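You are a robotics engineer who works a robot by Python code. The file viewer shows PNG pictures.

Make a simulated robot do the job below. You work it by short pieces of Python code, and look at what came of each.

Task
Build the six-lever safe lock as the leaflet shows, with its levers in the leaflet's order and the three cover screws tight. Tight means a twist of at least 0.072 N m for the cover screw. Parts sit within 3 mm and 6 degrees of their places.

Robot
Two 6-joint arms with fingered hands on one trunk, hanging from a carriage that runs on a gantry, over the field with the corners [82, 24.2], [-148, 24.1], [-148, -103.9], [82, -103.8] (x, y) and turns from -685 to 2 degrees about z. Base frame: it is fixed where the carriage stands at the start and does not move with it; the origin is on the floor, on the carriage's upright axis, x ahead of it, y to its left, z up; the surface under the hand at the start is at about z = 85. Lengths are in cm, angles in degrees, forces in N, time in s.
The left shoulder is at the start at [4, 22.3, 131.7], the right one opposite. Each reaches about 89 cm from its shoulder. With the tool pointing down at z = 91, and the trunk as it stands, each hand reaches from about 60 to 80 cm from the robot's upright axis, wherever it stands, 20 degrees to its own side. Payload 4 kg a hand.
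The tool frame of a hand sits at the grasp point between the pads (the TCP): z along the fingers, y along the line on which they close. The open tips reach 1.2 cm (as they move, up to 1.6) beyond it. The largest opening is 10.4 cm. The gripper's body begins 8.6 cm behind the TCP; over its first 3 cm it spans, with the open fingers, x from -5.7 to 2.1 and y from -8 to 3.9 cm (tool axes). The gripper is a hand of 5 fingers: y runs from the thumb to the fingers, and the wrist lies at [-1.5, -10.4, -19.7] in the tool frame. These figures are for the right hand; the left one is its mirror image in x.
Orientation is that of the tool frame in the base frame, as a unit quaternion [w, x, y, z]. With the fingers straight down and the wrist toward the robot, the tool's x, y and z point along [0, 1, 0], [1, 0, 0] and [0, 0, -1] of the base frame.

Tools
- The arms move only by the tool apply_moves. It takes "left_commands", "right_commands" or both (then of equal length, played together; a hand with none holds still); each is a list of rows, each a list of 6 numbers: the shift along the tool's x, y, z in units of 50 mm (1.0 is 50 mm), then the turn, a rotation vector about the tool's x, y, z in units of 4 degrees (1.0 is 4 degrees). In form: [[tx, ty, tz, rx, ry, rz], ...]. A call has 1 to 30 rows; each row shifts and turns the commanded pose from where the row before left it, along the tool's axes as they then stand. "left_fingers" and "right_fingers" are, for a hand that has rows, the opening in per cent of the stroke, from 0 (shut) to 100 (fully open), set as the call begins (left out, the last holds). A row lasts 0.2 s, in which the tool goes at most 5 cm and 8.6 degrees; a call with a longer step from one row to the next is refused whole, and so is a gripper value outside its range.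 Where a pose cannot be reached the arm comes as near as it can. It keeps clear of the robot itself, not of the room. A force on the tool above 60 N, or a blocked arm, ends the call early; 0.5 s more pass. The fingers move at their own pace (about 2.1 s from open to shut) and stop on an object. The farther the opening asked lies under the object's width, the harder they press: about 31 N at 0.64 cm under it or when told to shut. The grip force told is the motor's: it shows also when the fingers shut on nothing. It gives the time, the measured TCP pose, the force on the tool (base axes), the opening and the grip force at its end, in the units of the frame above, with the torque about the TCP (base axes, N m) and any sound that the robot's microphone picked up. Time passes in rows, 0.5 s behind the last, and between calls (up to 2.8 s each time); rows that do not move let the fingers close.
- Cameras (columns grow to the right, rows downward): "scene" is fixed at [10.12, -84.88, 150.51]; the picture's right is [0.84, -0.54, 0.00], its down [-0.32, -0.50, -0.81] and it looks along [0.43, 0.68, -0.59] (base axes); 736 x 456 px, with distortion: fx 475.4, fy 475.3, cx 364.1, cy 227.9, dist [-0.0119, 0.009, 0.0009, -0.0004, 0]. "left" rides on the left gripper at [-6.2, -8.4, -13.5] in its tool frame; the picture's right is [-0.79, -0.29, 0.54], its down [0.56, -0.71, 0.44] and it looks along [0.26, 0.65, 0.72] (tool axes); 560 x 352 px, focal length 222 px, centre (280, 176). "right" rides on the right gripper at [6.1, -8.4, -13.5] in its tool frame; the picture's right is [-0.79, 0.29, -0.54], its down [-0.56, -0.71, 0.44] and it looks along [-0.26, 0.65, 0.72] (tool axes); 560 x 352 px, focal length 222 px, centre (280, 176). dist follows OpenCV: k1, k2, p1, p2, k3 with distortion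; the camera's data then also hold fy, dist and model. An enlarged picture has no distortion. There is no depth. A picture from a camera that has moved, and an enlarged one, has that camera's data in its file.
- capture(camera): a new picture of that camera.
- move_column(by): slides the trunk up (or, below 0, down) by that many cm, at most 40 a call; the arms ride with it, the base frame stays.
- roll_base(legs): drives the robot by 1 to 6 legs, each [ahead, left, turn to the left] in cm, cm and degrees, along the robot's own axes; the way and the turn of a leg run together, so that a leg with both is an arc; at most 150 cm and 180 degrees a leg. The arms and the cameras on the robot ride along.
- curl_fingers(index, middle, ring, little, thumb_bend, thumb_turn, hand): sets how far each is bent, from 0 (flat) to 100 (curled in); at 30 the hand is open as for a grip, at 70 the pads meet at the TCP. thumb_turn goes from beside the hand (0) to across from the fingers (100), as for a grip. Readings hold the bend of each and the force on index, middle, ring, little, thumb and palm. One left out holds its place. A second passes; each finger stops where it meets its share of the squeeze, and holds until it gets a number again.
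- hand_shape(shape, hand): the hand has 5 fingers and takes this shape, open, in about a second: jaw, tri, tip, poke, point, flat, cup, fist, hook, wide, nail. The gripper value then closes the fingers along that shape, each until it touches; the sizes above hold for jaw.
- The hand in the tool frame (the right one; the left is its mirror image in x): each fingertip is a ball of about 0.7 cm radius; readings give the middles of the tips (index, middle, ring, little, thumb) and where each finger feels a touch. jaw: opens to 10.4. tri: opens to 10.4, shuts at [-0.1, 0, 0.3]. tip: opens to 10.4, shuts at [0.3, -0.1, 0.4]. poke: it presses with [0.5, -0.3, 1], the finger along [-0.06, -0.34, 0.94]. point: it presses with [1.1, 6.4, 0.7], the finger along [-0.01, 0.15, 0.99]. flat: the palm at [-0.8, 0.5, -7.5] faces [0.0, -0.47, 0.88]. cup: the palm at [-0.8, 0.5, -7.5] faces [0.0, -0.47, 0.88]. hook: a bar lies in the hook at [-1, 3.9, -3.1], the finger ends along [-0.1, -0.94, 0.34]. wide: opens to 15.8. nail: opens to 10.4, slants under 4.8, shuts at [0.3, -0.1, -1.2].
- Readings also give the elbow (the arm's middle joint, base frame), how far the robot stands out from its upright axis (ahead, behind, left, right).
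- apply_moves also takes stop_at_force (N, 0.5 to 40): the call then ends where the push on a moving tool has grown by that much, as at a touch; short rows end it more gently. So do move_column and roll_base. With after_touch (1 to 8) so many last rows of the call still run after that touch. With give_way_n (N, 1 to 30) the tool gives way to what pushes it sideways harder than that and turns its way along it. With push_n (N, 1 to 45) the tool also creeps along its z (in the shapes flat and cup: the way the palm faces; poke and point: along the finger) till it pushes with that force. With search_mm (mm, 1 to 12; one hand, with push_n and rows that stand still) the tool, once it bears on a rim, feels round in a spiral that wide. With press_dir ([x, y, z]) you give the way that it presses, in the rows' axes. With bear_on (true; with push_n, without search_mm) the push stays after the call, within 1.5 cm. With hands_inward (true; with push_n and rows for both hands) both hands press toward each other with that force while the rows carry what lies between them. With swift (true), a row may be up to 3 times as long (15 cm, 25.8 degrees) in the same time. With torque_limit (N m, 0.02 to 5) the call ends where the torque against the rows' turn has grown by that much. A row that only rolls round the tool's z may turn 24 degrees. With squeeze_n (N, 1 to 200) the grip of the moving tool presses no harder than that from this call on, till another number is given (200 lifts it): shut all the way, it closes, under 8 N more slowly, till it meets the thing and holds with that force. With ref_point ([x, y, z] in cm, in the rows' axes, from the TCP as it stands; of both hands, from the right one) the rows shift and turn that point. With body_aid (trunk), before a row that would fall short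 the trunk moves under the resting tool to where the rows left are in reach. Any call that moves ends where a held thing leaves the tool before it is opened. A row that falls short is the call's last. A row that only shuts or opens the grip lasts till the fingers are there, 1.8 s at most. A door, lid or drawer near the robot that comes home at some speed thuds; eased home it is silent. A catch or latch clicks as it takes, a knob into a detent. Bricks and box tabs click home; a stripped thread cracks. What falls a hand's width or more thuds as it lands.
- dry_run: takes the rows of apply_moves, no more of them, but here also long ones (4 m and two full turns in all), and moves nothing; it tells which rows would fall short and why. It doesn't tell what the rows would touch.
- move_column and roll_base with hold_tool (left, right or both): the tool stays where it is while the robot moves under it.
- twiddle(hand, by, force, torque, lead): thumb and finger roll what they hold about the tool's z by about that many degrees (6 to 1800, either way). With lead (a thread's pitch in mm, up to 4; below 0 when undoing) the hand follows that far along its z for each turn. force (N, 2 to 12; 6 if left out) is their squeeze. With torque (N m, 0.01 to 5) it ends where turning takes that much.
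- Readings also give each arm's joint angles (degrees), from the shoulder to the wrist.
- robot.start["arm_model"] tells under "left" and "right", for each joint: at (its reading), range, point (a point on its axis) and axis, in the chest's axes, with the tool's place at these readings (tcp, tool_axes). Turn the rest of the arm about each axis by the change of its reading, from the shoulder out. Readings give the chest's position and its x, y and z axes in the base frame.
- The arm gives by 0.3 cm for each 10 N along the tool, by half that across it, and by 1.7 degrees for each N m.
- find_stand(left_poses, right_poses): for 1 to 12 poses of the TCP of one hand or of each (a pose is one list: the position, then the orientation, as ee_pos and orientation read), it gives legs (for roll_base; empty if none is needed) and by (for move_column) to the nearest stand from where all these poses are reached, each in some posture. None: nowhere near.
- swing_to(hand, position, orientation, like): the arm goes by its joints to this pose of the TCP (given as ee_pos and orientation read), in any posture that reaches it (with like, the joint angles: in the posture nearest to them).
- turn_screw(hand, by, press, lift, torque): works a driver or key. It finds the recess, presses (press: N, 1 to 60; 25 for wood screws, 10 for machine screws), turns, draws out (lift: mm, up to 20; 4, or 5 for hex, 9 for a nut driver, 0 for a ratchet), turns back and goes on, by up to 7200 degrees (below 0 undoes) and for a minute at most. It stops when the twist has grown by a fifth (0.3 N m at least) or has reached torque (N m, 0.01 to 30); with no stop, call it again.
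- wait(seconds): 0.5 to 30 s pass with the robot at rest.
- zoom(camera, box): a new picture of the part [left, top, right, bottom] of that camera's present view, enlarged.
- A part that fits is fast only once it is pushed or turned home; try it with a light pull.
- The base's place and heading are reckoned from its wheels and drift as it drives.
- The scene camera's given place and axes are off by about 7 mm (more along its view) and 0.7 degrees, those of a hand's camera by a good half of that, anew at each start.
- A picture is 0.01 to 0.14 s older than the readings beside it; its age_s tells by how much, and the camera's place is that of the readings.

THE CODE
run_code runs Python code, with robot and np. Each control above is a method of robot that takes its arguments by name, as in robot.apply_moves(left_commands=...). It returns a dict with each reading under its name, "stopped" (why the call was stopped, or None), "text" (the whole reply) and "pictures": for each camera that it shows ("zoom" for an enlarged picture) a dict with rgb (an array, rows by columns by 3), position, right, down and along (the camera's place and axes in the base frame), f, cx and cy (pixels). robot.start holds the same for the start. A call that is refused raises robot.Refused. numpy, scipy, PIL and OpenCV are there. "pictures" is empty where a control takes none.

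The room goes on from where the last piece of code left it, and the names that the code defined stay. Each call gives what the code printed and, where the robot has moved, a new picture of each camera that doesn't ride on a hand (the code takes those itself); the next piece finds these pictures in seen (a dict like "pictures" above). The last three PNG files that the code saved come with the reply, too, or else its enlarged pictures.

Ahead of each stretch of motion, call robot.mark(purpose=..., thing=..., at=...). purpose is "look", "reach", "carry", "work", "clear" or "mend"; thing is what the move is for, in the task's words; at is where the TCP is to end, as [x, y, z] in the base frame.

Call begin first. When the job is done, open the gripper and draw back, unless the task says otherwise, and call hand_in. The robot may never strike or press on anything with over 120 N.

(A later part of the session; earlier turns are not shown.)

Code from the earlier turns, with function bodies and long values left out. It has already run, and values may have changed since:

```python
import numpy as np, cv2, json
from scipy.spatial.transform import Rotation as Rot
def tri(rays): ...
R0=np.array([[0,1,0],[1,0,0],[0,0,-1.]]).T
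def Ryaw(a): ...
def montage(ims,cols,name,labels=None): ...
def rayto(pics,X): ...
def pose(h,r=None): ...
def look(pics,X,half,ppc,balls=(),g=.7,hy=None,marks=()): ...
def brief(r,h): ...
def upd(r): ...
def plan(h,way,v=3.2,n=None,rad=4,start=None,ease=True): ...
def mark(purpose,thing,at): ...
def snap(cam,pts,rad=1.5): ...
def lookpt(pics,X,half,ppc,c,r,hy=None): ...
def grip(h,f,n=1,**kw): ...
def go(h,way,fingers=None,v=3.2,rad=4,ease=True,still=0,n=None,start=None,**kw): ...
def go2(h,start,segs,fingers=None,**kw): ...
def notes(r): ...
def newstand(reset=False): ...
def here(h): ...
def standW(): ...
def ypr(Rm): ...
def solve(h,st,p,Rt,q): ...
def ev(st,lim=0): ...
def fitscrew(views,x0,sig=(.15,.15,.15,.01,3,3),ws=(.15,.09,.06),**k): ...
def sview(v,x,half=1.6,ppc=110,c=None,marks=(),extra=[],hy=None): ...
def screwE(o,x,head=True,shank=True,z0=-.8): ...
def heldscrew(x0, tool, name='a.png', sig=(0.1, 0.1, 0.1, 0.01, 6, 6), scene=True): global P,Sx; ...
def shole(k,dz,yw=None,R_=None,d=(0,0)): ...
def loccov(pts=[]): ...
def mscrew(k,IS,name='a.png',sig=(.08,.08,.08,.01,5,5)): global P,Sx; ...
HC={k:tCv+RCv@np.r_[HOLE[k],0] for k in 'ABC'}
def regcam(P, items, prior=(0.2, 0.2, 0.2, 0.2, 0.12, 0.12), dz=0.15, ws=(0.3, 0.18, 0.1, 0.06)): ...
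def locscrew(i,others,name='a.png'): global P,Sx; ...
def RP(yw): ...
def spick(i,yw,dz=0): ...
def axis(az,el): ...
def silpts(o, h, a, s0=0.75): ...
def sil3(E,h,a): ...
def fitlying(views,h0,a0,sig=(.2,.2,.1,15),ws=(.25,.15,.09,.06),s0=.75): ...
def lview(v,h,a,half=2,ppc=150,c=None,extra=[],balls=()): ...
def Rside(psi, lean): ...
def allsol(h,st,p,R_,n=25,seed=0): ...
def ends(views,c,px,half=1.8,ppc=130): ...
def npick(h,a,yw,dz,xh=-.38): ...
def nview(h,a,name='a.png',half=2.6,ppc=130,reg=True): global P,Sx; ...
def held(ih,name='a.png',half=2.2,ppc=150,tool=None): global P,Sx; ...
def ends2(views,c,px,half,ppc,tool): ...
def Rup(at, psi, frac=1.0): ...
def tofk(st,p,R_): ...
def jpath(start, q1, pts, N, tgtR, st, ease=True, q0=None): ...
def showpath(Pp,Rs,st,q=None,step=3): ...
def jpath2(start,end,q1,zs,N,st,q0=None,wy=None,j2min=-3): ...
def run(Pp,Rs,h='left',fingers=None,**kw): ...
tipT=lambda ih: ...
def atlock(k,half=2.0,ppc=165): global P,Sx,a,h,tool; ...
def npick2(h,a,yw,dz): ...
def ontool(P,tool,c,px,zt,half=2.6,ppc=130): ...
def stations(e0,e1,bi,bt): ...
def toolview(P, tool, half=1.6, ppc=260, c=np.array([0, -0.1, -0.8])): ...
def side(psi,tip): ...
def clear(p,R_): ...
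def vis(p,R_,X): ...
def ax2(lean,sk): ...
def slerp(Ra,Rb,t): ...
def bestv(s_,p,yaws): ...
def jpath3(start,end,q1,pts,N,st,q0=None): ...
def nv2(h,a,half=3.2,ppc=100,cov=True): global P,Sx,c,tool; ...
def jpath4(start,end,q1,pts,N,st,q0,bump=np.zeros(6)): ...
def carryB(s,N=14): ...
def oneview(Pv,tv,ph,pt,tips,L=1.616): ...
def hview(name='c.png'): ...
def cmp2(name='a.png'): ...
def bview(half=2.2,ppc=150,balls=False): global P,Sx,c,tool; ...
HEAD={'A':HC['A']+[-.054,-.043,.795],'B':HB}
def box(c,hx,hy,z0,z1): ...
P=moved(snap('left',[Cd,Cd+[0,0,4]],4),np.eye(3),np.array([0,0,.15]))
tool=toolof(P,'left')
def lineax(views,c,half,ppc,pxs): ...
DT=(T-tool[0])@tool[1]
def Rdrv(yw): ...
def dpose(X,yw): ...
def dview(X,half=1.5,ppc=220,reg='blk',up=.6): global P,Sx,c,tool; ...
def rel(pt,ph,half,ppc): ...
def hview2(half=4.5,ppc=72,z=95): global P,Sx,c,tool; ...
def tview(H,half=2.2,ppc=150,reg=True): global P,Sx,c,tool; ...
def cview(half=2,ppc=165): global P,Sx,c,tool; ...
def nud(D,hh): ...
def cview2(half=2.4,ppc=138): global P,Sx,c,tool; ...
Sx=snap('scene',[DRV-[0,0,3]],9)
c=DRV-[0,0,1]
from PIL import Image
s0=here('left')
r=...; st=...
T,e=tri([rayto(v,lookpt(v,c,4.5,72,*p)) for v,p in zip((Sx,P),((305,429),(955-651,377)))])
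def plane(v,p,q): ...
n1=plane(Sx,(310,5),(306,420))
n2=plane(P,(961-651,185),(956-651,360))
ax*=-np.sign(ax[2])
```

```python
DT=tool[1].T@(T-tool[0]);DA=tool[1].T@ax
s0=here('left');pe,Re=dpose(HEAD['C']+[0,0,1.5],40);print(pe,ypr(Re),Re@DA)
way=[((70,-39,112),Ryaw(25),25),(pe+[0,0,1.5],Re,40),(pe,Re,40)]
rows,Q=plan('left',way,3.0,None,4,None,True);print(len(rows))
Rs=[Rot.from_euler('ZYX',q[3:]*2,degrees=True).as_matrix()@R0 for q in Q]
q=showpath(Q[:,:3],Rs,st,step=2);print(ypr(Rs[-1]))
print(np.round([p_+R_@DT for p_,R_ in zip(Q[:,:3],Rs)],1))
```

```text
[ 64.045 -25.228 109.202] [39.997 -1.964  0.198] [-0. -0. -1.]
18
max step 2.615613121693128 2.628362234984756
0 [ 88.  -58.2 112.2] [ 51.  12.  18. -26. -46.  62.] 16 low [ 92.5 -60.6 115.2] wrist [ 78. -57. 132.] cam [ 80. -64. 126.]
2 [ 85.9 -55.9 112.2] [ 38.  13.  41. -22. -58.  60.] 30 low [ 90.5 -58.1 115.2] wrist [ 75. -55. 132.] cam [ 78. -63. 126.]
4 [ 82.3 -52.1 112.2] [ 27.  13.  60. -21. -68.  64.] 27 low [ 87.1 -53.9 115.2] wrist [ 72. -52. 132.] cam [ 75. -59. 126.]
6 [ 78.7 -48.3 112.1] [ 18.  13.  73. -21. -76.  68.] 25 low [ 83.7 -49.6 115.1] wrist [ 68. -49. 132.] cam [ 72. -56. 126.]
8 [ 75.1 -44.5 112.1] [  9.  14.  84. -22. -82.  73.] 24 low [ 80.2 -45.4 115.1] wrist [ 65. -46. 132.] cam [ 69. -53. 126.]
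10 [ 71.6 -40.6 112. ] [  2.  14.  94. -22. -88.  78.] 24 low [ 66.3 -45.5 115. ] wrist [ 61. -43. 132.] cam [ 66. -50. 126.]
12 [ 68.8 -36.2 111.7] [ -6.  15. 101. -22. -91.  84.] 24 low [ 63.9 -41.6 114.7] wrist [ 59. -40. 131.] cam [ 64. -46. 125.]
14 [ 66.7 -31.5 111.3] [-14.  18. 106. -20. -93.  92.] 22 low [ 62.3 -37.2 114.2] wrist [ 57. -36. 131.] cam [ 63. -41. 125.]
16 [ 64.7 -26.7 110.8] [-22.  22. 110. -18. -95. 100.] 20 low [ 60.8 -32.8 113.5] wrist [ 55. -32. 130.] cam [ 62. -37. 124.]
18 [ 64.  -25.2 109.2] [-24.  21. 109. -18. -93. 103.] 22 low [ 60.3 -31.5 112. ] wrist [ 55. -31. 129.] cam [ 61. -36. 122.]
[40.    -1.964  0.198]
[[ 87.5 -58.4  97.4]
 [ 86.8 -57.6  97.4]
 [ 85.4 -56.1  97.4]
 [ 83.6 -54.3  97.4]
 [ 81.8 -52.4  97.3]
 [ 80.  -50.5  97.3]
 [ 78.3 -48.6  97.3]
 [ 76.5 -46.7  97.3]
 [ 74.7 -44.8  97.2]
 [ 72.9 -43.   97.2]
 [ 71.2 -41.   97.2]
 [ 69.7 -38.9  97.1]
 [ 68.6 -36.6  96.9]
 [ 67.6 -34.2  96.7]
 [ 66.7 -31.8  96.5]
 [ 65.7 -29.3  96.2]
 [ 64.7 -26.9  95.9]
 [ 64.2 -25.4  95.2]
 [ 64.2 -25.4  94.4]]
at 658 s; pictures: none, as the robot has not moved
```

```python
mark('carry','electric driver',pe)
r=go('left',way,v=3.0);print(r['stopped'])
dview(HEAD['C'],half=1.8,ppc=180,reg='cov',up=.7)
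```

```text
t=662.9 left p=[ 64.24 -25.33 109.28] ypr=[40.1 -1.8  0.3] F=[0.3, -0.9, -3.2] T=[0.0, 0.04, 0.0] open=3.16 grip=31.1 ff=[15.5, 15.0, 0.1, 0.0, 30.7, 0.0] stop=None

None
localise [-0.033  0.221 -0.059 -0.059  0.017  0.008] {'n': 181, 'inl': 142, 'med': 0.016, 'sd': array([0.01, 0.02, 0.04, 0.08, 0.1 , 0.12])}
tip by hand pose [-0.012 -0.29   1.784]
at 663 s; pictures: scene, a.png
```

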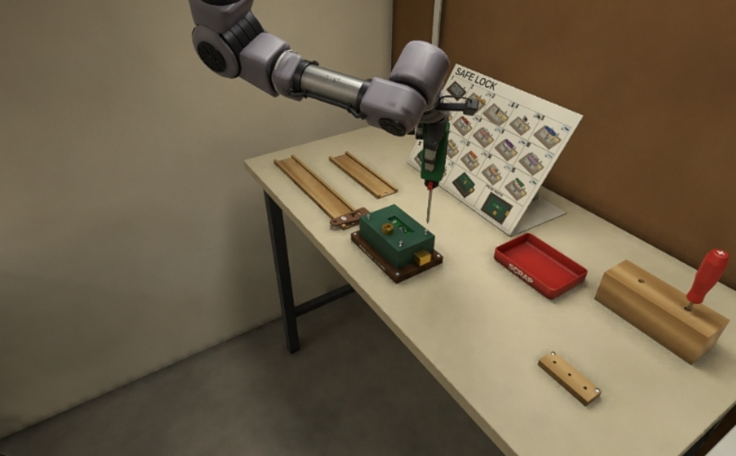

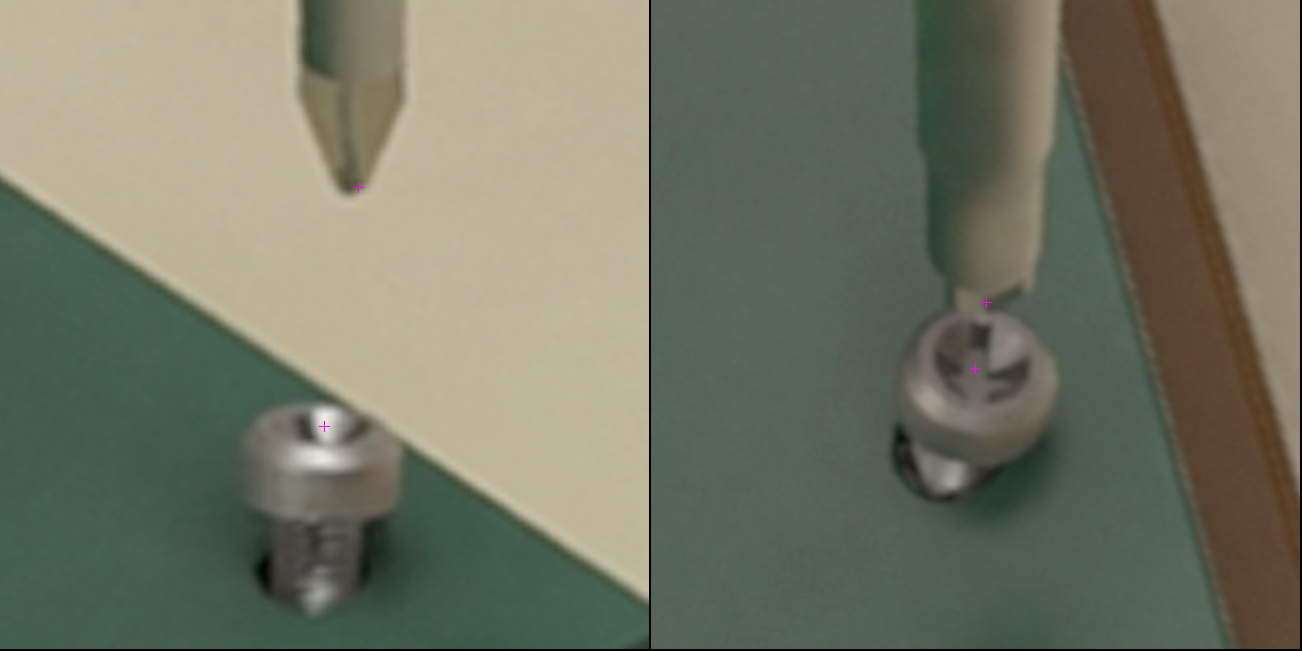

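```python
d=rel(((349,190),(327,305)),((326,426),(330,362)),1.8,180)
aim=np.array([-.05,-.04,.55])
s0=here('left');pn=s0[0]+(aim-d)
mark('reach','cover screw',pn)
r=go2('left',s0,[(pn,s0[1],3)],stop_at_force=3)
dview(HEAD['C'],half=1.5,ppc=216,reg='cov',up=.2)
```

```text
tip-head [-0.113 -0.332  1.831] [0.01 0.  ] head [ 64.21  -25.332  92.822]
t=663.9 left p=[ 64.27 -25.01 107.92] ypr=[40.2 -2.   0. ] F=[-0.4, 1.0, -2.5] T=[0.01, 0.01, 0.01] open=3.16 grip=30.8 ff=[15.5, 15.1, 0.0, 0.0, 30.7, 0.1] stop=None
localise [ 0.056  0.168 -0.14   0.012  0.007  0.016] {'n': 180, 'inl': 160, 'med': 0.018, 'sd': array([0.01, 0.02, 0.04, 0.08, 0.1 , 0.12])}
tip by hand pose [ 0.183 -0.012  0.429]
at 664 s; pictures: scene, a.png
```

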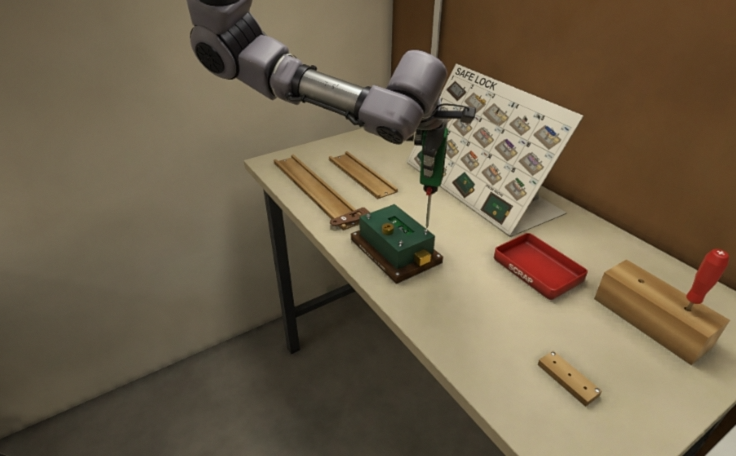

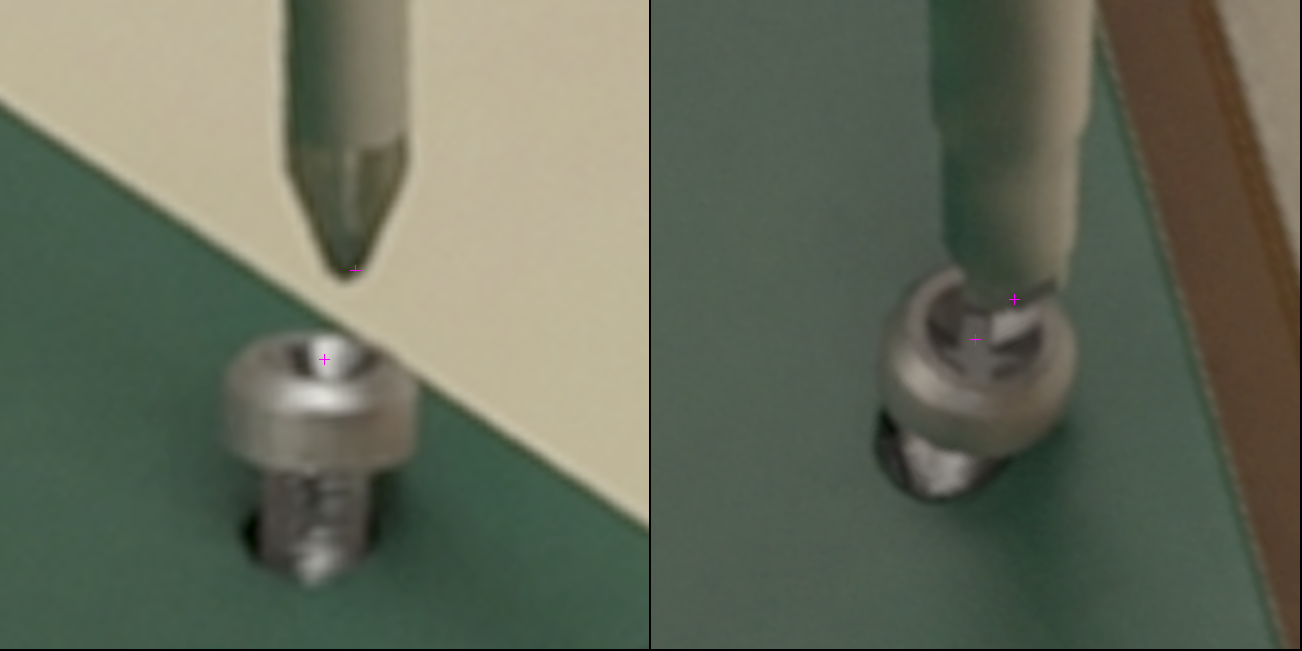

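```python
d=rel(((346,277),(352,305)),((326,358),(333,332)),1.5,216)
aim=np.array([-.08,-.06,.45])
s0=here('left');pn=s0[0]+(aim-d);print(aim-d)
r=go2('left',s0,[(pn,s0[1],2)])
dview(HEAD['C'],half=1.5,ppc=216,reg='cov',up=.2)
```

```text
tip-head [ 0.072 -0.06   0.459] [0. 0.] head [ 64.215 -25.33   92.821]
[-0.152  0.    -0.009]
t=664.5 left p=[ 64.17 -25.03 108.03] ypr=[40.2 -1.9 -0.1] F=[0.0, 0.9, -2.6] T=[0.03, 0.02, -0.03] open=3.16 grip=31.2 ff=[15.4, 15.1, 0.0, 0.0, 30.6, 0.1] stop=None
localise [ 0.005  0.255 -0.119 -0.078  0.007  0.005] {'n': 179, 'inl': 154, 'med': 0.016, 'sd': array([0.01, 0.02, 0.04, 0.08, 0.11, 0.12])}
tip by hand pose [0.121 0.021 0.441]
at 665 s; pictures: scene, a.png
```

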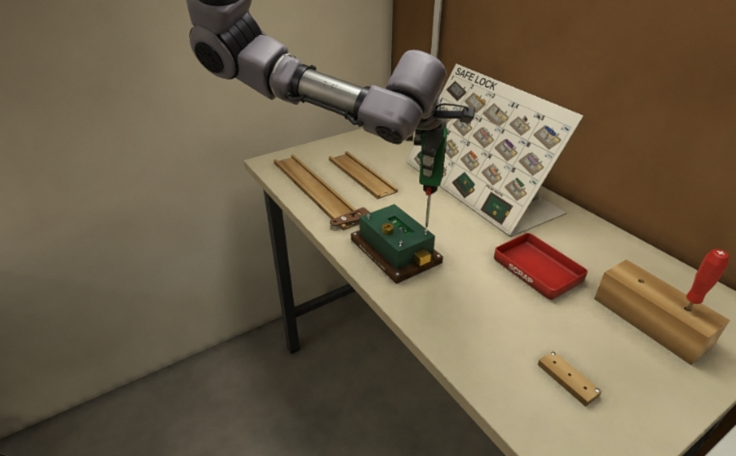

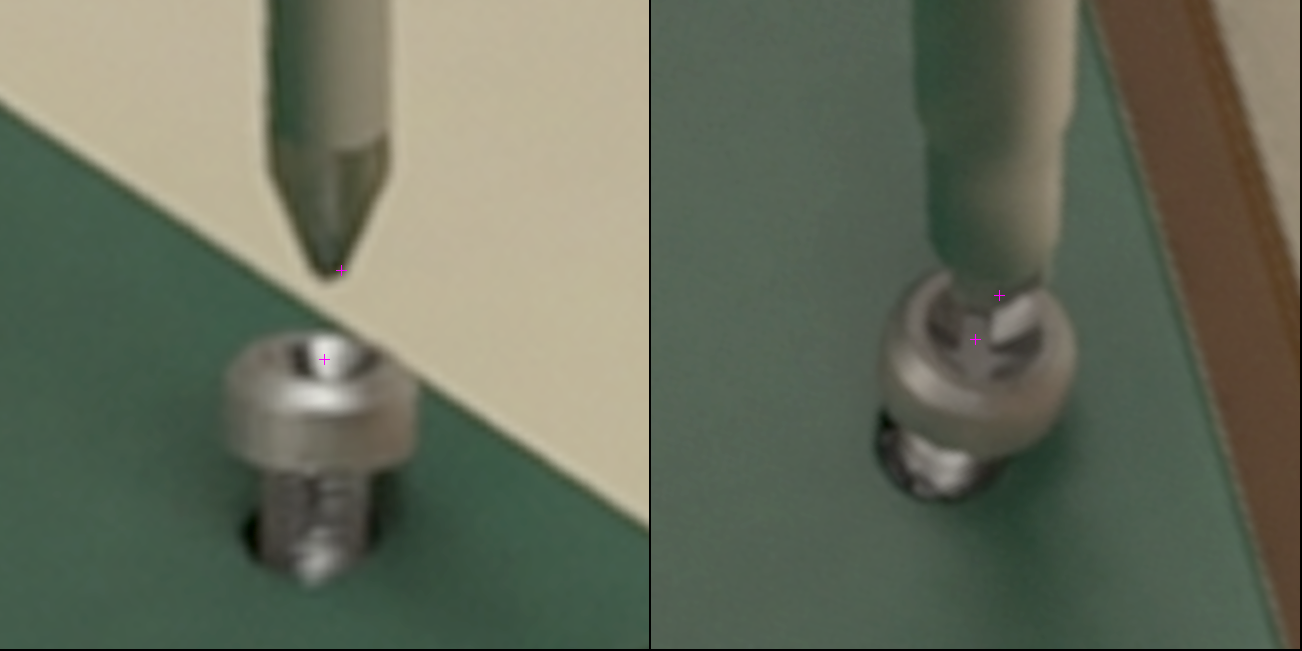

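```python
s0=here('left')
mark('work','cover screw',s0[0]-[0,0,1.0])
r=upd(robot.turn_screw(hand='left',by=5400,press=10,lift=5,torque=0.11));print(r['text'])
dview(HEAD['C'],half=1.5,ppc=216,reg='cov',up=0)
```

```text
clock: 690.4
left_ee_pos: [63.32, -25.71, 106.73]
left_orientation: [0.019, 0.418, 0.907, 0.044]
left_ft_force: [1.1, 0.1, -5.4]
left_wrist_torque: [-0.05, -0.08, -0.01]
left_opening: 3.01
left_grip_force: 31.1
left_shape: tri
left_bend: [57.0, 59.0, 100.0, 100.0, 57.0, 100.0]
left_finger forces: [15.8, 15.4, 0.0, 0.0, 31.2, 0.1]
left_fingertips: [[-0.82, 2.35, 0.37], [1.03, 2.23, 0.42], [2.66, -0.41, -6.61], [4.32, -0.77, -7.09], [-0.07, -2.84, 0.26]]
left_touch: [[-0.85, 1.99, 0.39], [0.95, 1.75, 0.38], -, -, [-0.15, -2.3, 0.29]]
left_joint angles: [-22.0, 15.0, 0.0, 102.4, -27.7, -88.6, 103.1]
left_elbow: [32.56, -9.46, 129.81]
right_ee_pos: [9.36, -88.59, 109.32]
right_orientation: [-0.003, 0.954, 0.299, 0.002]
right_ft_force: [0.1, 0.0, -0.5]
right_wrist_torque: [0.01, 0.0, 0.02]
right_opening: 2.29
right_grip_force: 0.0
right_shape: tip
right_bend: [61.0, 93.0, 95.0, 96.0, 61.0, 100.0]
right_finger forces: [0.0, 0.0, 0.0, 0.0, 0.0, 0.0]
right_fingertips: [[0.63, 1.78, 0.37], [-1.04, -0.36, -4.82], [-2.6, -0.74, -5.48], [-4.26, -1.04, -6.16], [0.03, -1.96, 0.34]]
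right_joint angles: [-4.5, 11.4, 0.0, 102.5, 10.0, -61.0, 3.0]
right_elbow: [-11.18, -52.19, 127.71]
trunk travel left (down, up): [-78.8, 1.2]
robot x, y, heading: [9.85, -31.71, -55.3]
stands out: [50.4, 11.6, 52.8, 39.3]
chest position: [9.9, -31.99, 161.49]
chest axes: [[0.5725, -0.8199, -0.0001], [0.8199, 0.5725, -0.0002], [0.0002, 0.0001, 1.0]]
turned: 0.0
stopped: the bit climbs out: the screw is home, or wants a harder push
localise [ 0.165  0.149 -0.074 -0.037 -0.014  0.009] {'n': 166, 'inl': 141, 'med': 0.013, 'sd': array([0.01, 0.02, 0.04, 0.09, 0.1 , 0.12])}
tip by hand pose [-0.06  -0.218 -0.705]
at 690 s; pictures: scene, a.png
```

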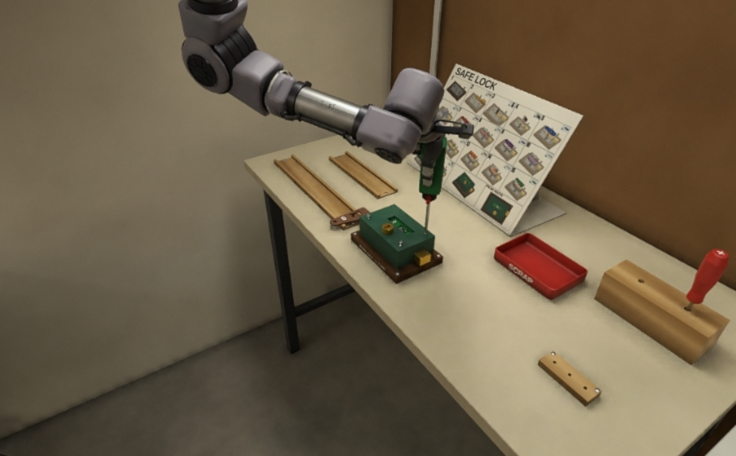

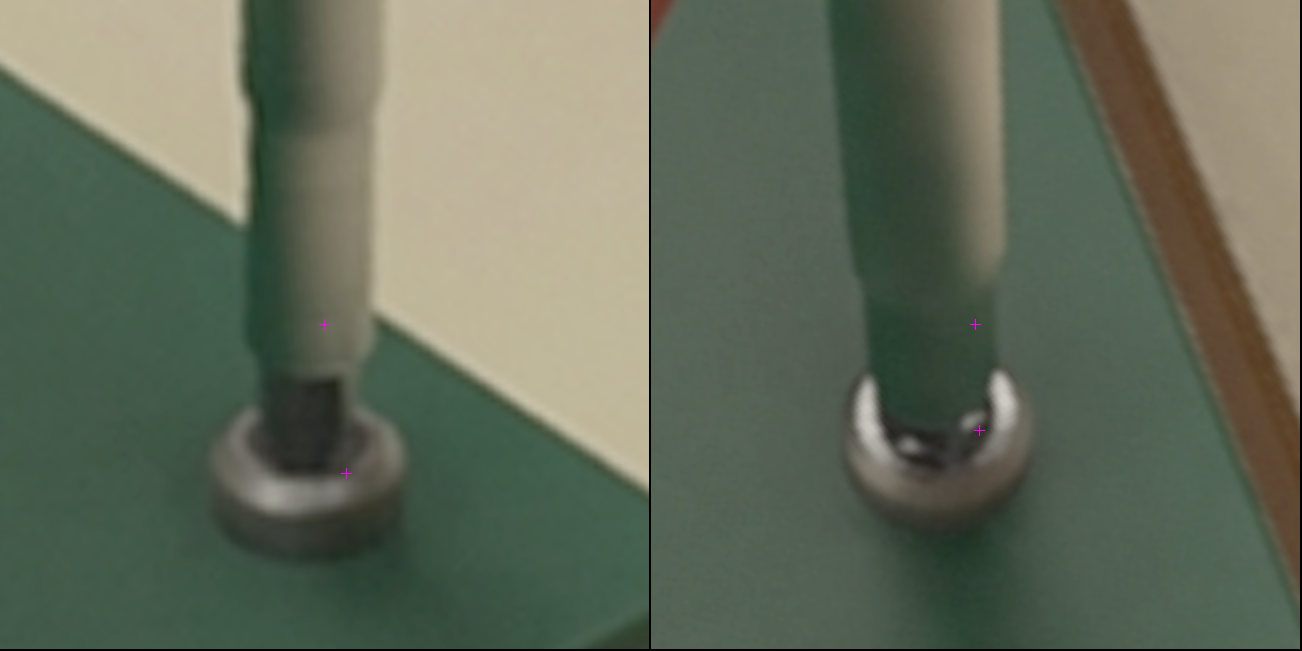

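```python
print(ypr(here('left')[1]),ypr(tool[1]),tool[0])
c=HC['C']+[0,0,3.2]
P,tool=loccov([HC['C'],HC['C']+[0,0,3],HC['C']+[0,0,6]]);Sx=snap('scene',[HC['C'],HC['C']+[0,0,5]],3)
montage([look(v,c,4,80,marks=[HC['C']+[0,0,z] for z in(0,.35,2,4,6)]) for v in(Sx,P)],2,'a.png')
print({k:v for k,v in r.items() if k not in('text','pictures') and not k.startswith('right') and not k.startswith('left')})
```

```text
[40.573 -5.437  0.036] [40.609 -5.44   0.052] [ 63.276 -26.004 106.969]
localise [ 0.167  0.149 -0.079 -0.046 -0.022  0.005] {'n': 169, 'inl': 143, 'med': 0.012, 'sd': array([0.01, 0.02, 0.03, 0.08, 0.1 , 0.11])}
{'stopped': 'the bit climbs out: the screw is home, or wants a harder push', 'clock': 690.4, 'trunk travel left (down, up)': [-78.8, 1.2], 'robot x, y, heading': [9.85, -31.71, -55.3], 'stands out': [50.4, 11.6, 52.8, 39.3], 'chest position': [9.9, -31.99, 161.49], 'chest axes': [[0.5725, -0.8199, -0.0001], [0.8199, 0.5725, -0.0002], [0.0002, 0.0001, 1.0]], 'turned': 0.0}
at 690 s; pictures: a.png
```

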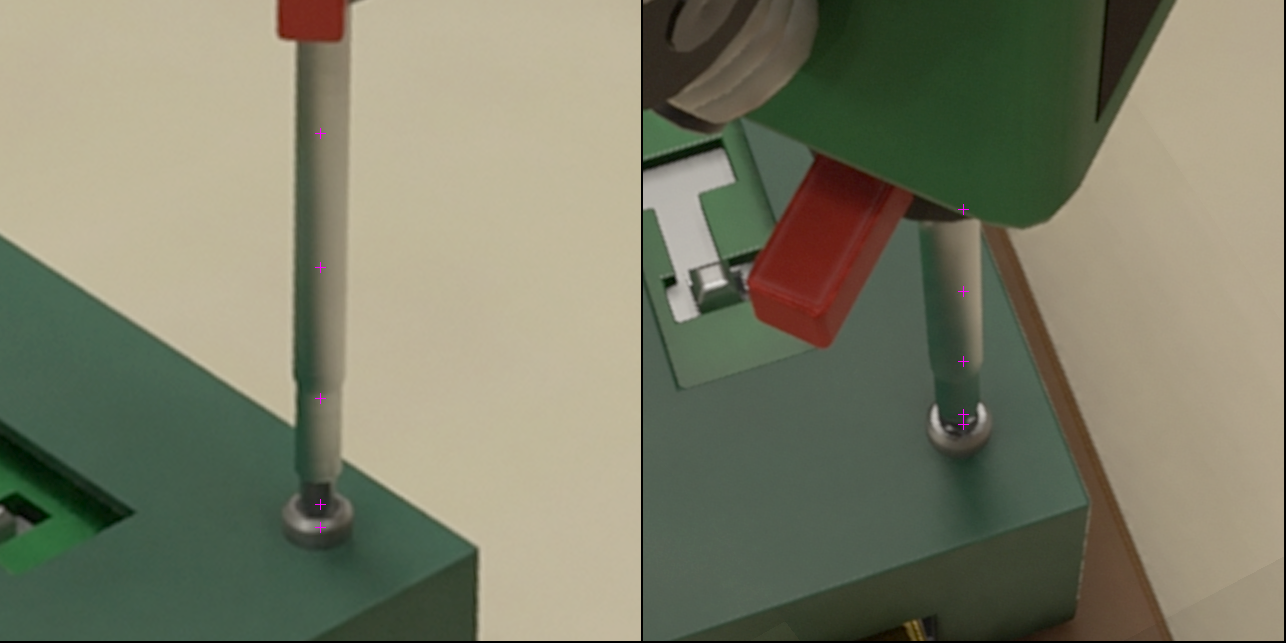

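```python
def plane(v,p,q,half,ppc):
    o=v[0]['position'];a=lookpt(v,c,half,ppc,*p)-o;b=lookpt(v,c,half,ppc,*q)-o;n=np.cross(a,b);return n/np.linalg.norm(n)
def axis2(ps,ph,half,ppc):
    ax=np.cross(plane(Sx,*ps,half,ppc),plane(P,*ph,half,ppc));ax/=np.linalg.norm(ax);return -ax*np.sign(ax[2])
ax=axis2(((323.5,50),(317.5,470)),((950.5-643,230),(958-643,410)),4,80)
print(ax,tool[1].T@ax,'old',DA)
Tn=HC['C']+[-.04,0.0,.13];print(tool[1].T@(Tn-tool[0]),DT)
```

```text
[ 0.032  0.052 -0.998] [ 0.018 -0.037  0.999] old [-0.003 -0.034  0.999]
[-0.071 -0.569 14.844] [-0.236 -0.51  14.829]
at 690 s; pictures: none, as the robot has not moved
```

```python
DA=tool[1].T@ax;DT=np.array([-.07,-.57,14.84])
rv=np.degrees(tool[1].T@np.cross(ax,[0,0,-1.]));print(rv)
rows=[[0,0,0,*map(float,rv/4/4)]]*4+[[0.]*6]*5
mark('work','cover screw',Tn+[0,0,14.8])
r=upd(robot.apply_moves(left_commands=rows,ref_point=DT.tolist(),push_n=6,press_dir=DA.tolist()));brief(r,'left');print(r['text'][-600:])
def twist(r):
    R_=pose('left',r)[1];F=np.array(r['left_ft_force']);Tq=np.array(r['left_wrist_torque']);return float((Tq-np.cross(R_@DT/100,F))@(R_@DA)),F,Tq
print(twist(r))
```

```text
[ 3.329 -1.092 -0.101]
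t=692.4 left p=[ 63.83 -24.99 106.8 ] ypr=[41.2 -2.1 -1. ] F=[0.5, -0.3, 2.8] T=[-0.07, -0.04, 0.2] open=2.99 grip=31.5 ff=[17.1, 14.9, 0.1, 0.1, 32.4, 0.1] stop=None
 100.0]
right_finger forces: [0.0, 0.0, 0.0, 0.0, 0.1, 0.0]
right_fingertips: [[0.63, 1.78, 0.37], [-1.04, -0.36, -4.82], [-2.6, -0.74, -5.48], [-4.26, -1.04, -6.16], [0.03, -1.96, 0.34]]
right_joint angles: [-4.5, 11.4, 0.0, 102.4, 10.0, -60.9, 3.0]
right_elbow: [-11.18, -52.19, 127.71]
left joints allow a turn about the tool's z of: [110.0, -50.0]
trunk travel left (down, up): [-78.8, 1.2]
robot x, y, heading: [9.85, -31.71, -55.3]
stands out: [50.5, 12.6, 53.8, 39.3]
chest position: [9.93, -31.98, 161.49]
chest axes: [[0.5725, -0.8199, 0.0001], [0.8199, 0.5725, 0.0001], [-0.0002, 0.0, 1.0]]
(-0.1991889194011484, array([ 0.5, -0.3,  2.8]), array([-0.07, -0.04,  0.2 ]))
at 692 s; pictures: scene
```

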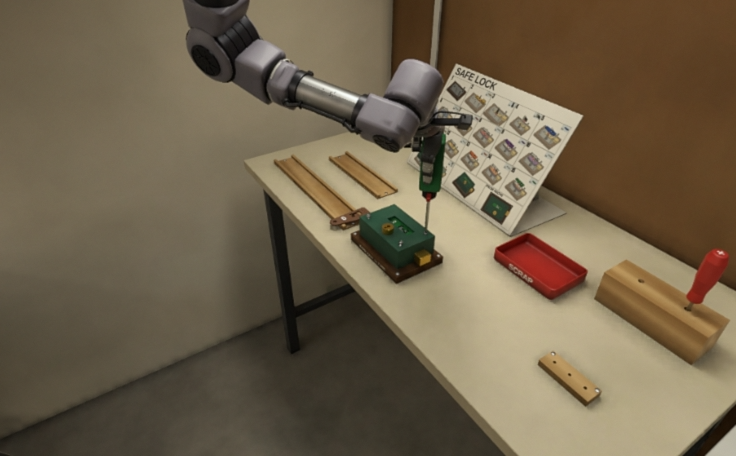

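```python
print([l for l in r['text'].split('\n') if 'sound' in l.lower() or 'hear' in l.lower()])
s0=here('left');pe,Re=dpose(HEAD['B']+[-.05,.15,1.0],40)
mark('carry','electric driver',pe)
way=[(s0[0]+[0,0,2.6],s0[1],41),(pe+[0,0,1.0],Re,40),(pe,Re,40)]
r=go('left',way,v=1.8,rad=1.2);print(r['stopped'])
dview(HEAD['B'],half=1.8,ppc=180,reg='cov',up=.5)
S3=snap('scene',[HC['C']],3);Image.fromarray(look(S3,HC['C']+[0,0,.2],1.2,250)).save('b.png')
```

```text
[]
t=694.6 left p=[ 56.86 -25.28 108.35] ypr=[39.2 -2.1 -1.2] F=[-0.3, 0.6, -3.2] T=[-0.02, 0.0, 0.03] open=2.96 grip=31.3 ff=[14.8, 15.8, 0.0, 0.1, 31.2, 0.1] stop=None

None
localise [ 0.069  0.151 -0.11   0.048 -0.024  0.021] {'n': 131, 'inl': 112, 'med': 0.007, 'sd': array([0.02, 0.02, 0.05, 0.1 , 0.11, 0.12])}
tip by hand pose [-0.259 -0.049  0.911]
at 695 s; pictures: scene, a.png, b.png
```

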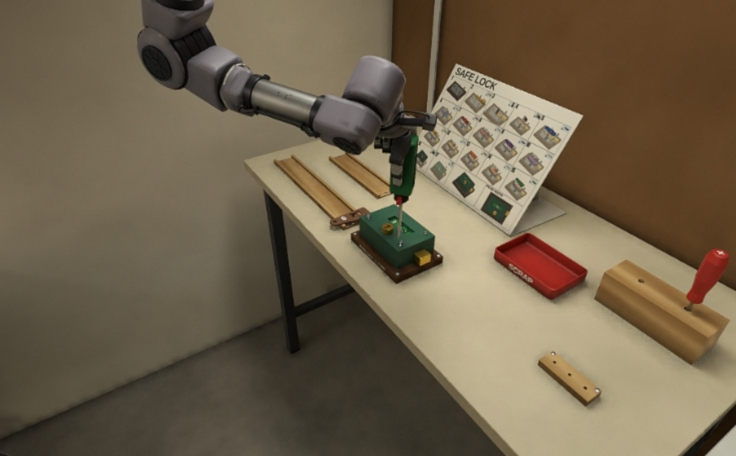

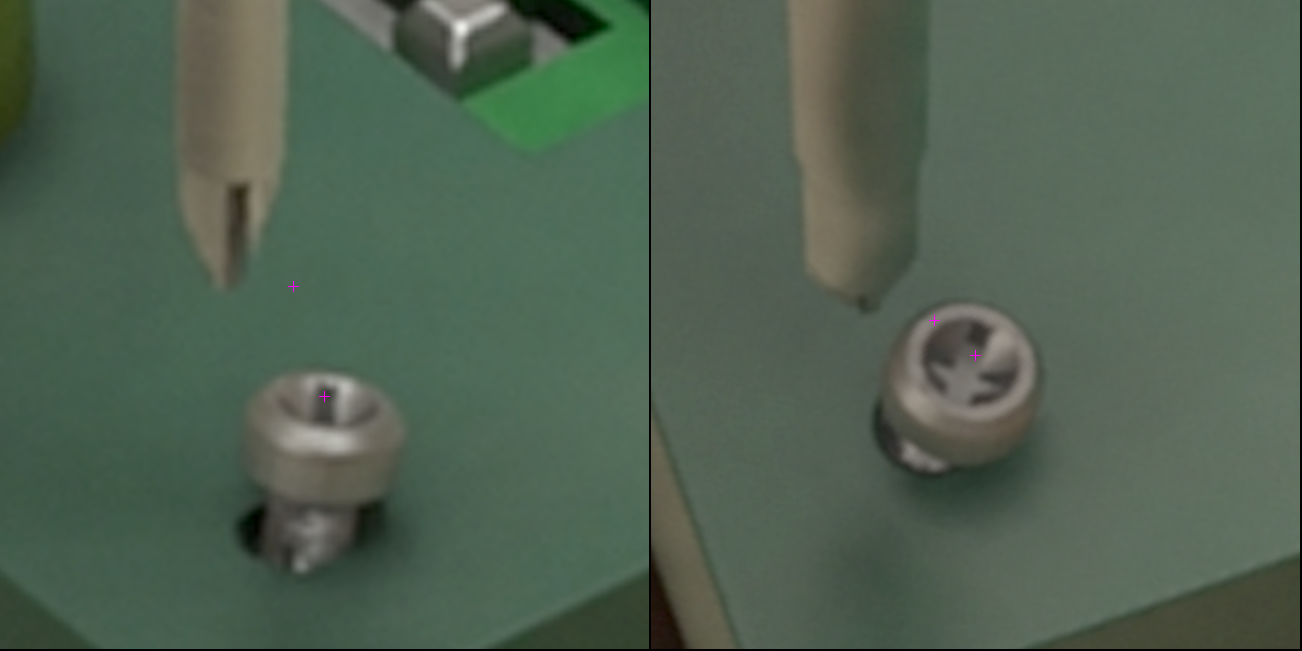

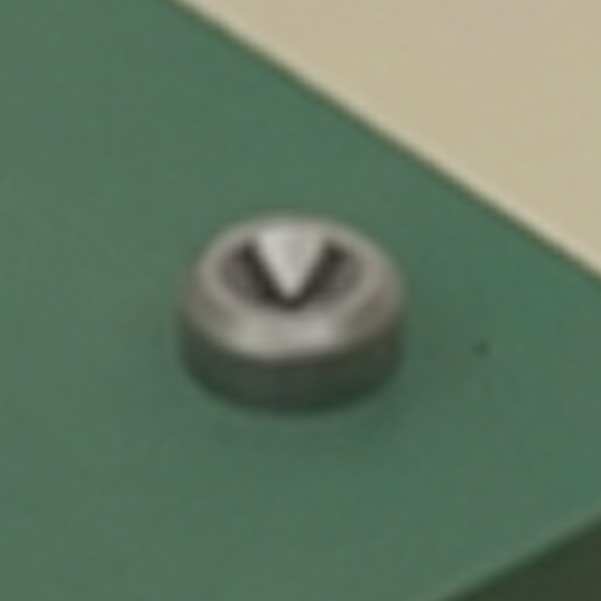

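```python
pt=((228,286),(864-651,305));ph=((327,400),(970-651,360))
d=rel(pt,ph,1.8,180)
T,e=tri([rayto(v,lookpt(v,c,1.8,180,*p)) for v,p in zip((Sx,P),pt)]);DT=tool[1].T@(T-tool[0]);print(DT)
HB=T-d
def shaft(X):
    global c,P,Sx,tool
    c=X+[0,0,3.]
    P,tool=loccov([X,X+[0,0,3],X+[0,0,6]]);Sx=snap('scene',[X,X+[0,0,5]],3)
    montage([look(v,c,4,80,marks=[X+[0,0,z] for z in(0,2,4,6)]) for v in(Sx,P)],2,'a.png')
shaft(T)
```

```text
tip-head [-0.558  0.171  0.953] [0.01 0.02] head [ 57.344 -25.744  92.901]
[ 0.28  -0.699 14.782]
localise [ 0.07   0.152 -0.12   0.055 -0.029  0.029] {'n': 131, 'inl': 118, 'med': 0.008, 'sd': array([0.02, 0.02, 0.04, 0.1 , 0.11, 0.12])}
at 695 s; pictures: a.png
```

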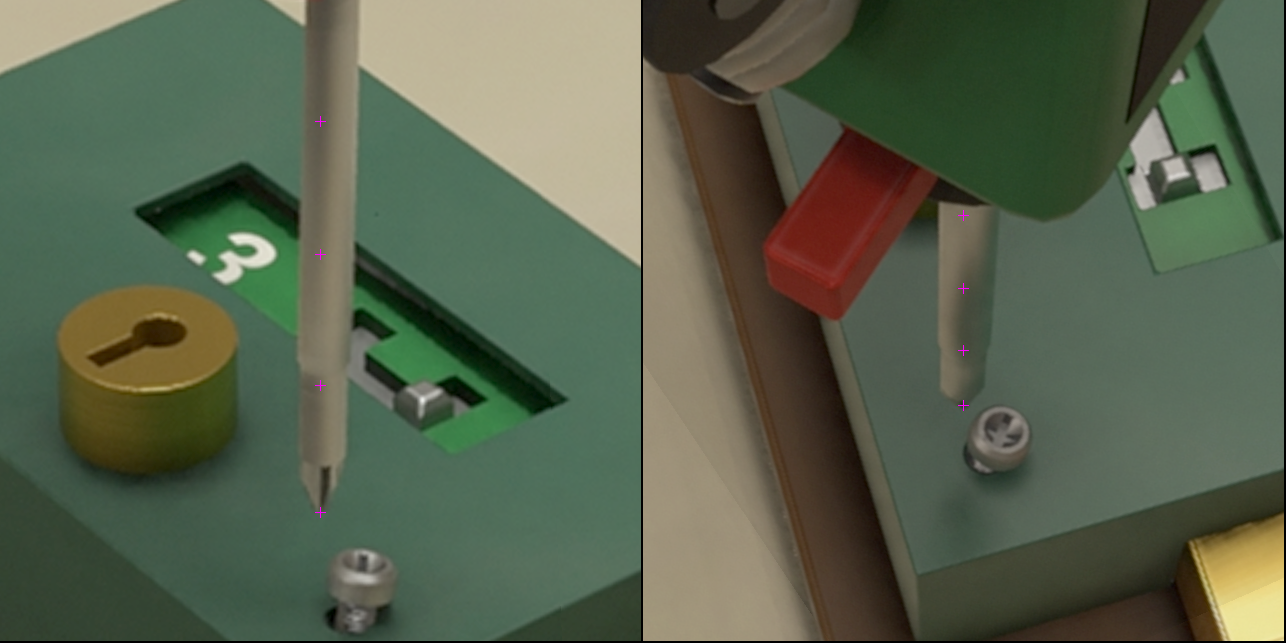

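```python
ax=axis2(((332,5),(322,455)),((968-643,212),(962-643,390)),4,80);DA=tool[1].T@ax;print(ax,DA)
pe,Re=dpose(HB+[-.05,0,.5],39.2);print(ypr(Re))
mark('reach','cover screw',pe)
r=go2('left',tool,[(pe+[0,0,.2],Re,2),(pe,Re,2)],stop_at_force=3)
dview(HB,half=1.5,ppc=216,reg='cov',up=.2)
```

```text
[-0.007  0.02  -1.   ] [ 0.039 -0.031  0.999]
[39.235 -1.803 -2.248]
t=695.6 left p=[ 57.51 -25.04 107.99] ypr=[39.3 -1.4 -2.1] F=[0.3, -0.2, -3.3] T=[0.0, 0.04, 0.02] open=2.96 grip=31.6 ff=[15.2, 14.9, 0.1, 0.1, 30.5, 0.0] stop=None
localise [ 0.05   0.198 -0.012  0.035  0.018 -0.012] {'n': 133, 'inl': 115, 'med': 0.012, 'sd': array([0.02, 0.02, 0.05, 0.1 , 0.12, 0.12])}
tip by hand pose [0.019 0.021 0.45 ]
at 696 s; pictures: scene, a.png
```

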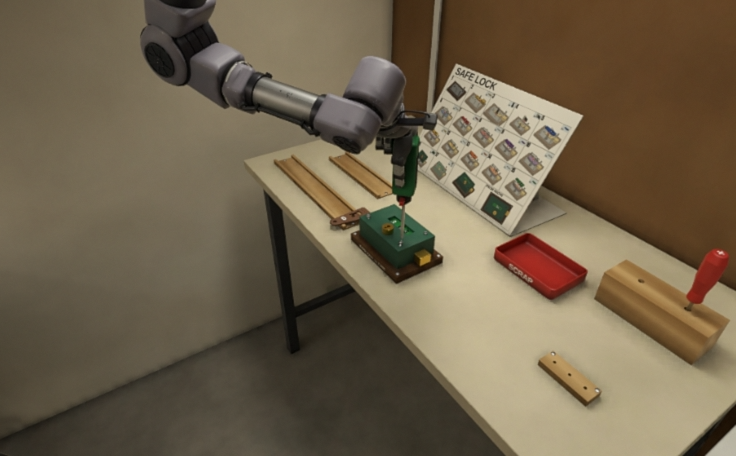

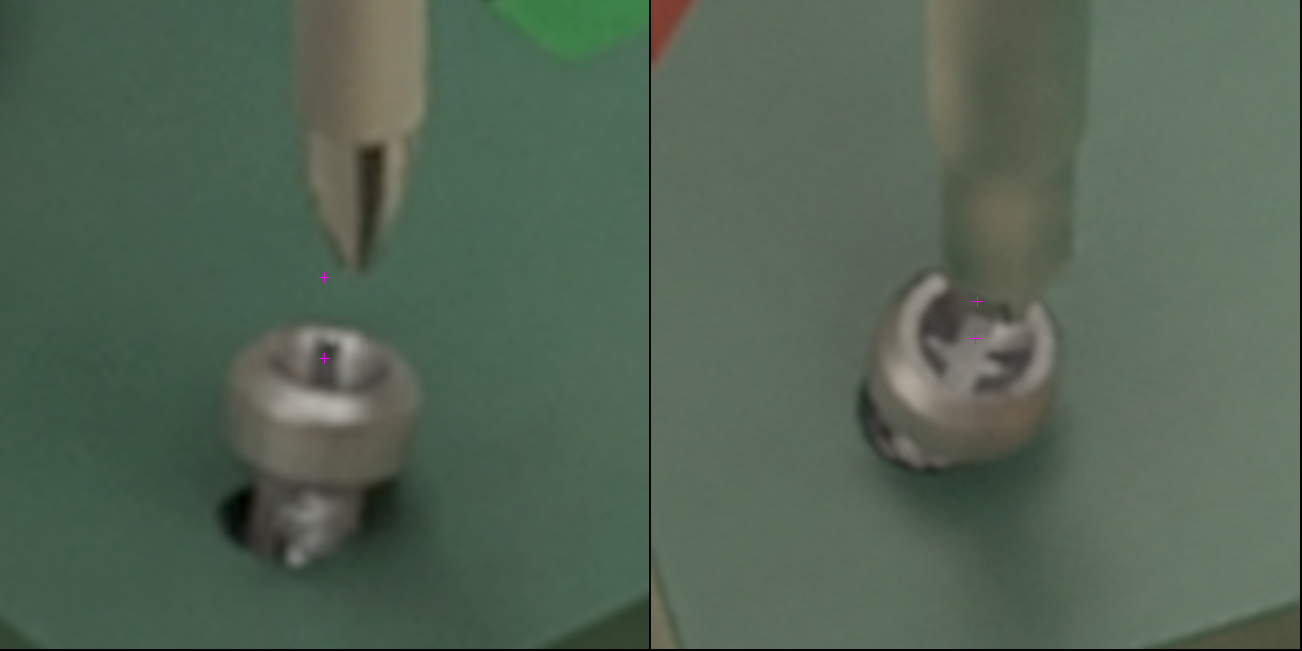

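```python
d=rel(((357,268),(1003-651,312)),((326,358),(975-651,338)),1.5,216)
aim=np.array([-.08,0,.48])
s0=here('left');pn=s0[0]+(aim-d);print(aim-d)
r=go2('left',s0,[(pn,s0[1],2)])
dview(HB,half=1.5,ppc=216,reg='cov',up=.2)
```

```text
tip-head [ 0.104 -0.098  0.533] [0.01 0.  ] head [ 57.347 -25.748  92.905]
[-0.184  0.098 -0.053]
t=696.3 left p=[ 57.36 -25.05 107.86] ypr=[39.3 -1.4 -2.1] F=[-0.1, -0.7, -2.7] T=[0.02, 0.04, 0.0] open=2.96 grip=31.4 ff=[15.3, 14.9, 0.1, 0.0, 30.6, 0.0] stop=None
localise [ 0.142  0.18  -0.032  0.014  0.012  0.006] {'n': 132, 'inl': 117, 'med': 0.007, 'sd': array([0.02, 0.02, 0.05, 0.1 , 0.12, 0.12])}
tip by hand pose [-0.175  0.088  0.383]
at 696 s; pictures: scene, a.png
```

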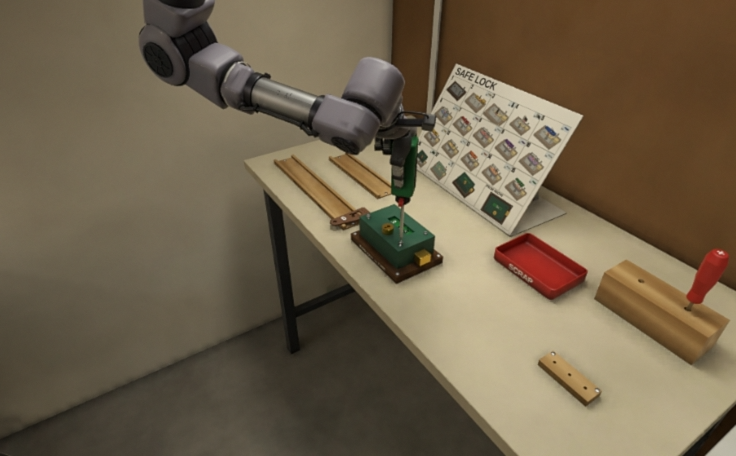

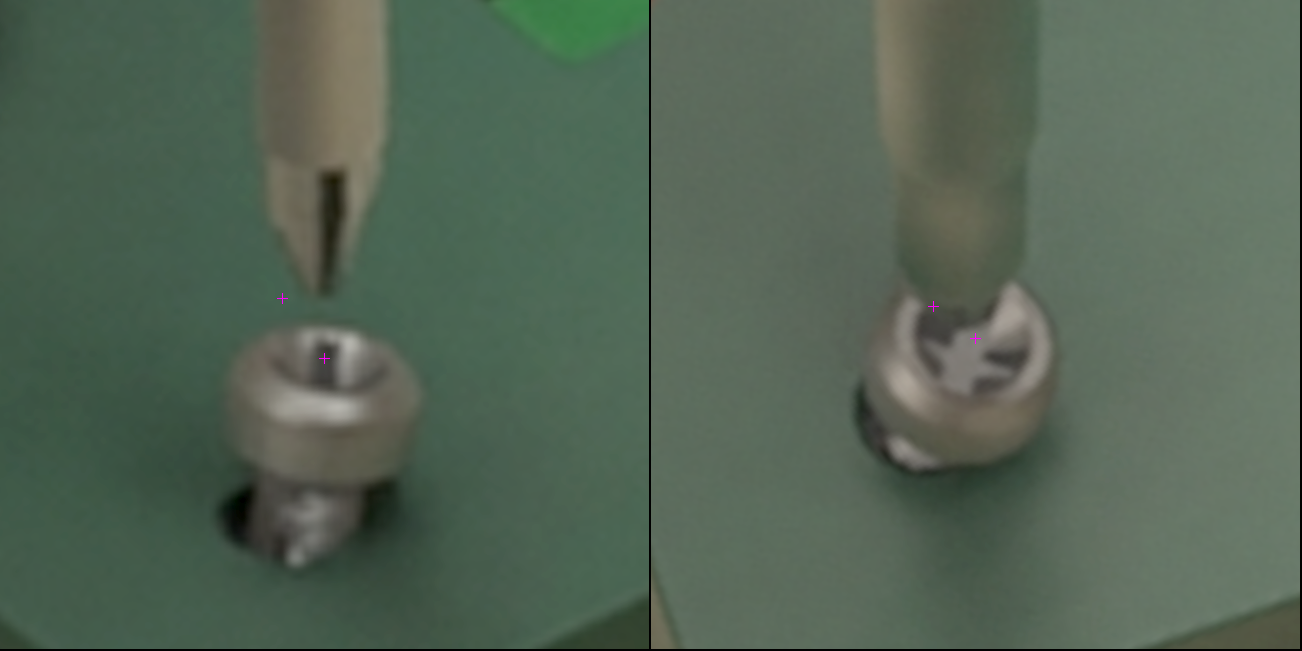

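```python
s0=here('left')
mark('work','cover screw',s0[0]-[0,0,1.0])
r=upd(robot.turn_screw(hand='left',by=5400,press=10,lift=5,torque=0.11));brief(r,'left');print(r['stopped'],r.get('turned'),notes(r));print(r['text'][-300:])
dview(HB,half=1.5,ppc=216,reg='cov',up=-.2)
```

```text
t=726.9 left p=[ 56.47 -25.53 106.75] ypr=[39.6 -4.8 -3.3] F=[0.4, 0.4, -3.3] T=[0.02, -0.16, 0.03] open=2.98 grip=31.0 ff=[17.1, 15.2, 0.0, 0.0, 32.6, 0.8] stop=the bit climbs out: the screw is home, or wants a harder push
the bit climbs out: the screw is home, or wants a harder push 0.0 ['turned: 0.0', 'stopped: the bit climbs out: the screw is home, or wants a harder push']
: [-78.8, 1.2]
robot x, y, heading: [9.85, -31.71, -55.3]
stands out: [50.4, 17.2, 47.3, 39.3]
chest position: [9.92, -31.99, 161.49]
chest axes: [[0.5725, -0.8199, 0.0], [0.8199, 0.5725, -0.0001], [0.0001, 0.0, 1.0]]
turned: 0.0
stopped: the bit climbs out: the screw is home, or wants a harder push
localise [ 0.069  0.173 -0.065  0.012 -0.011  0.022] {'n': 120, 'inl': 104, 'med': 0.006, 'sd': array([0.02, 0.02, 0.05, 0.11, 0.11, 0.12])}
tip by hand pose [-0.286 -0.009 -0.73 ]
at 727 s; pictures: scene, a.png
```

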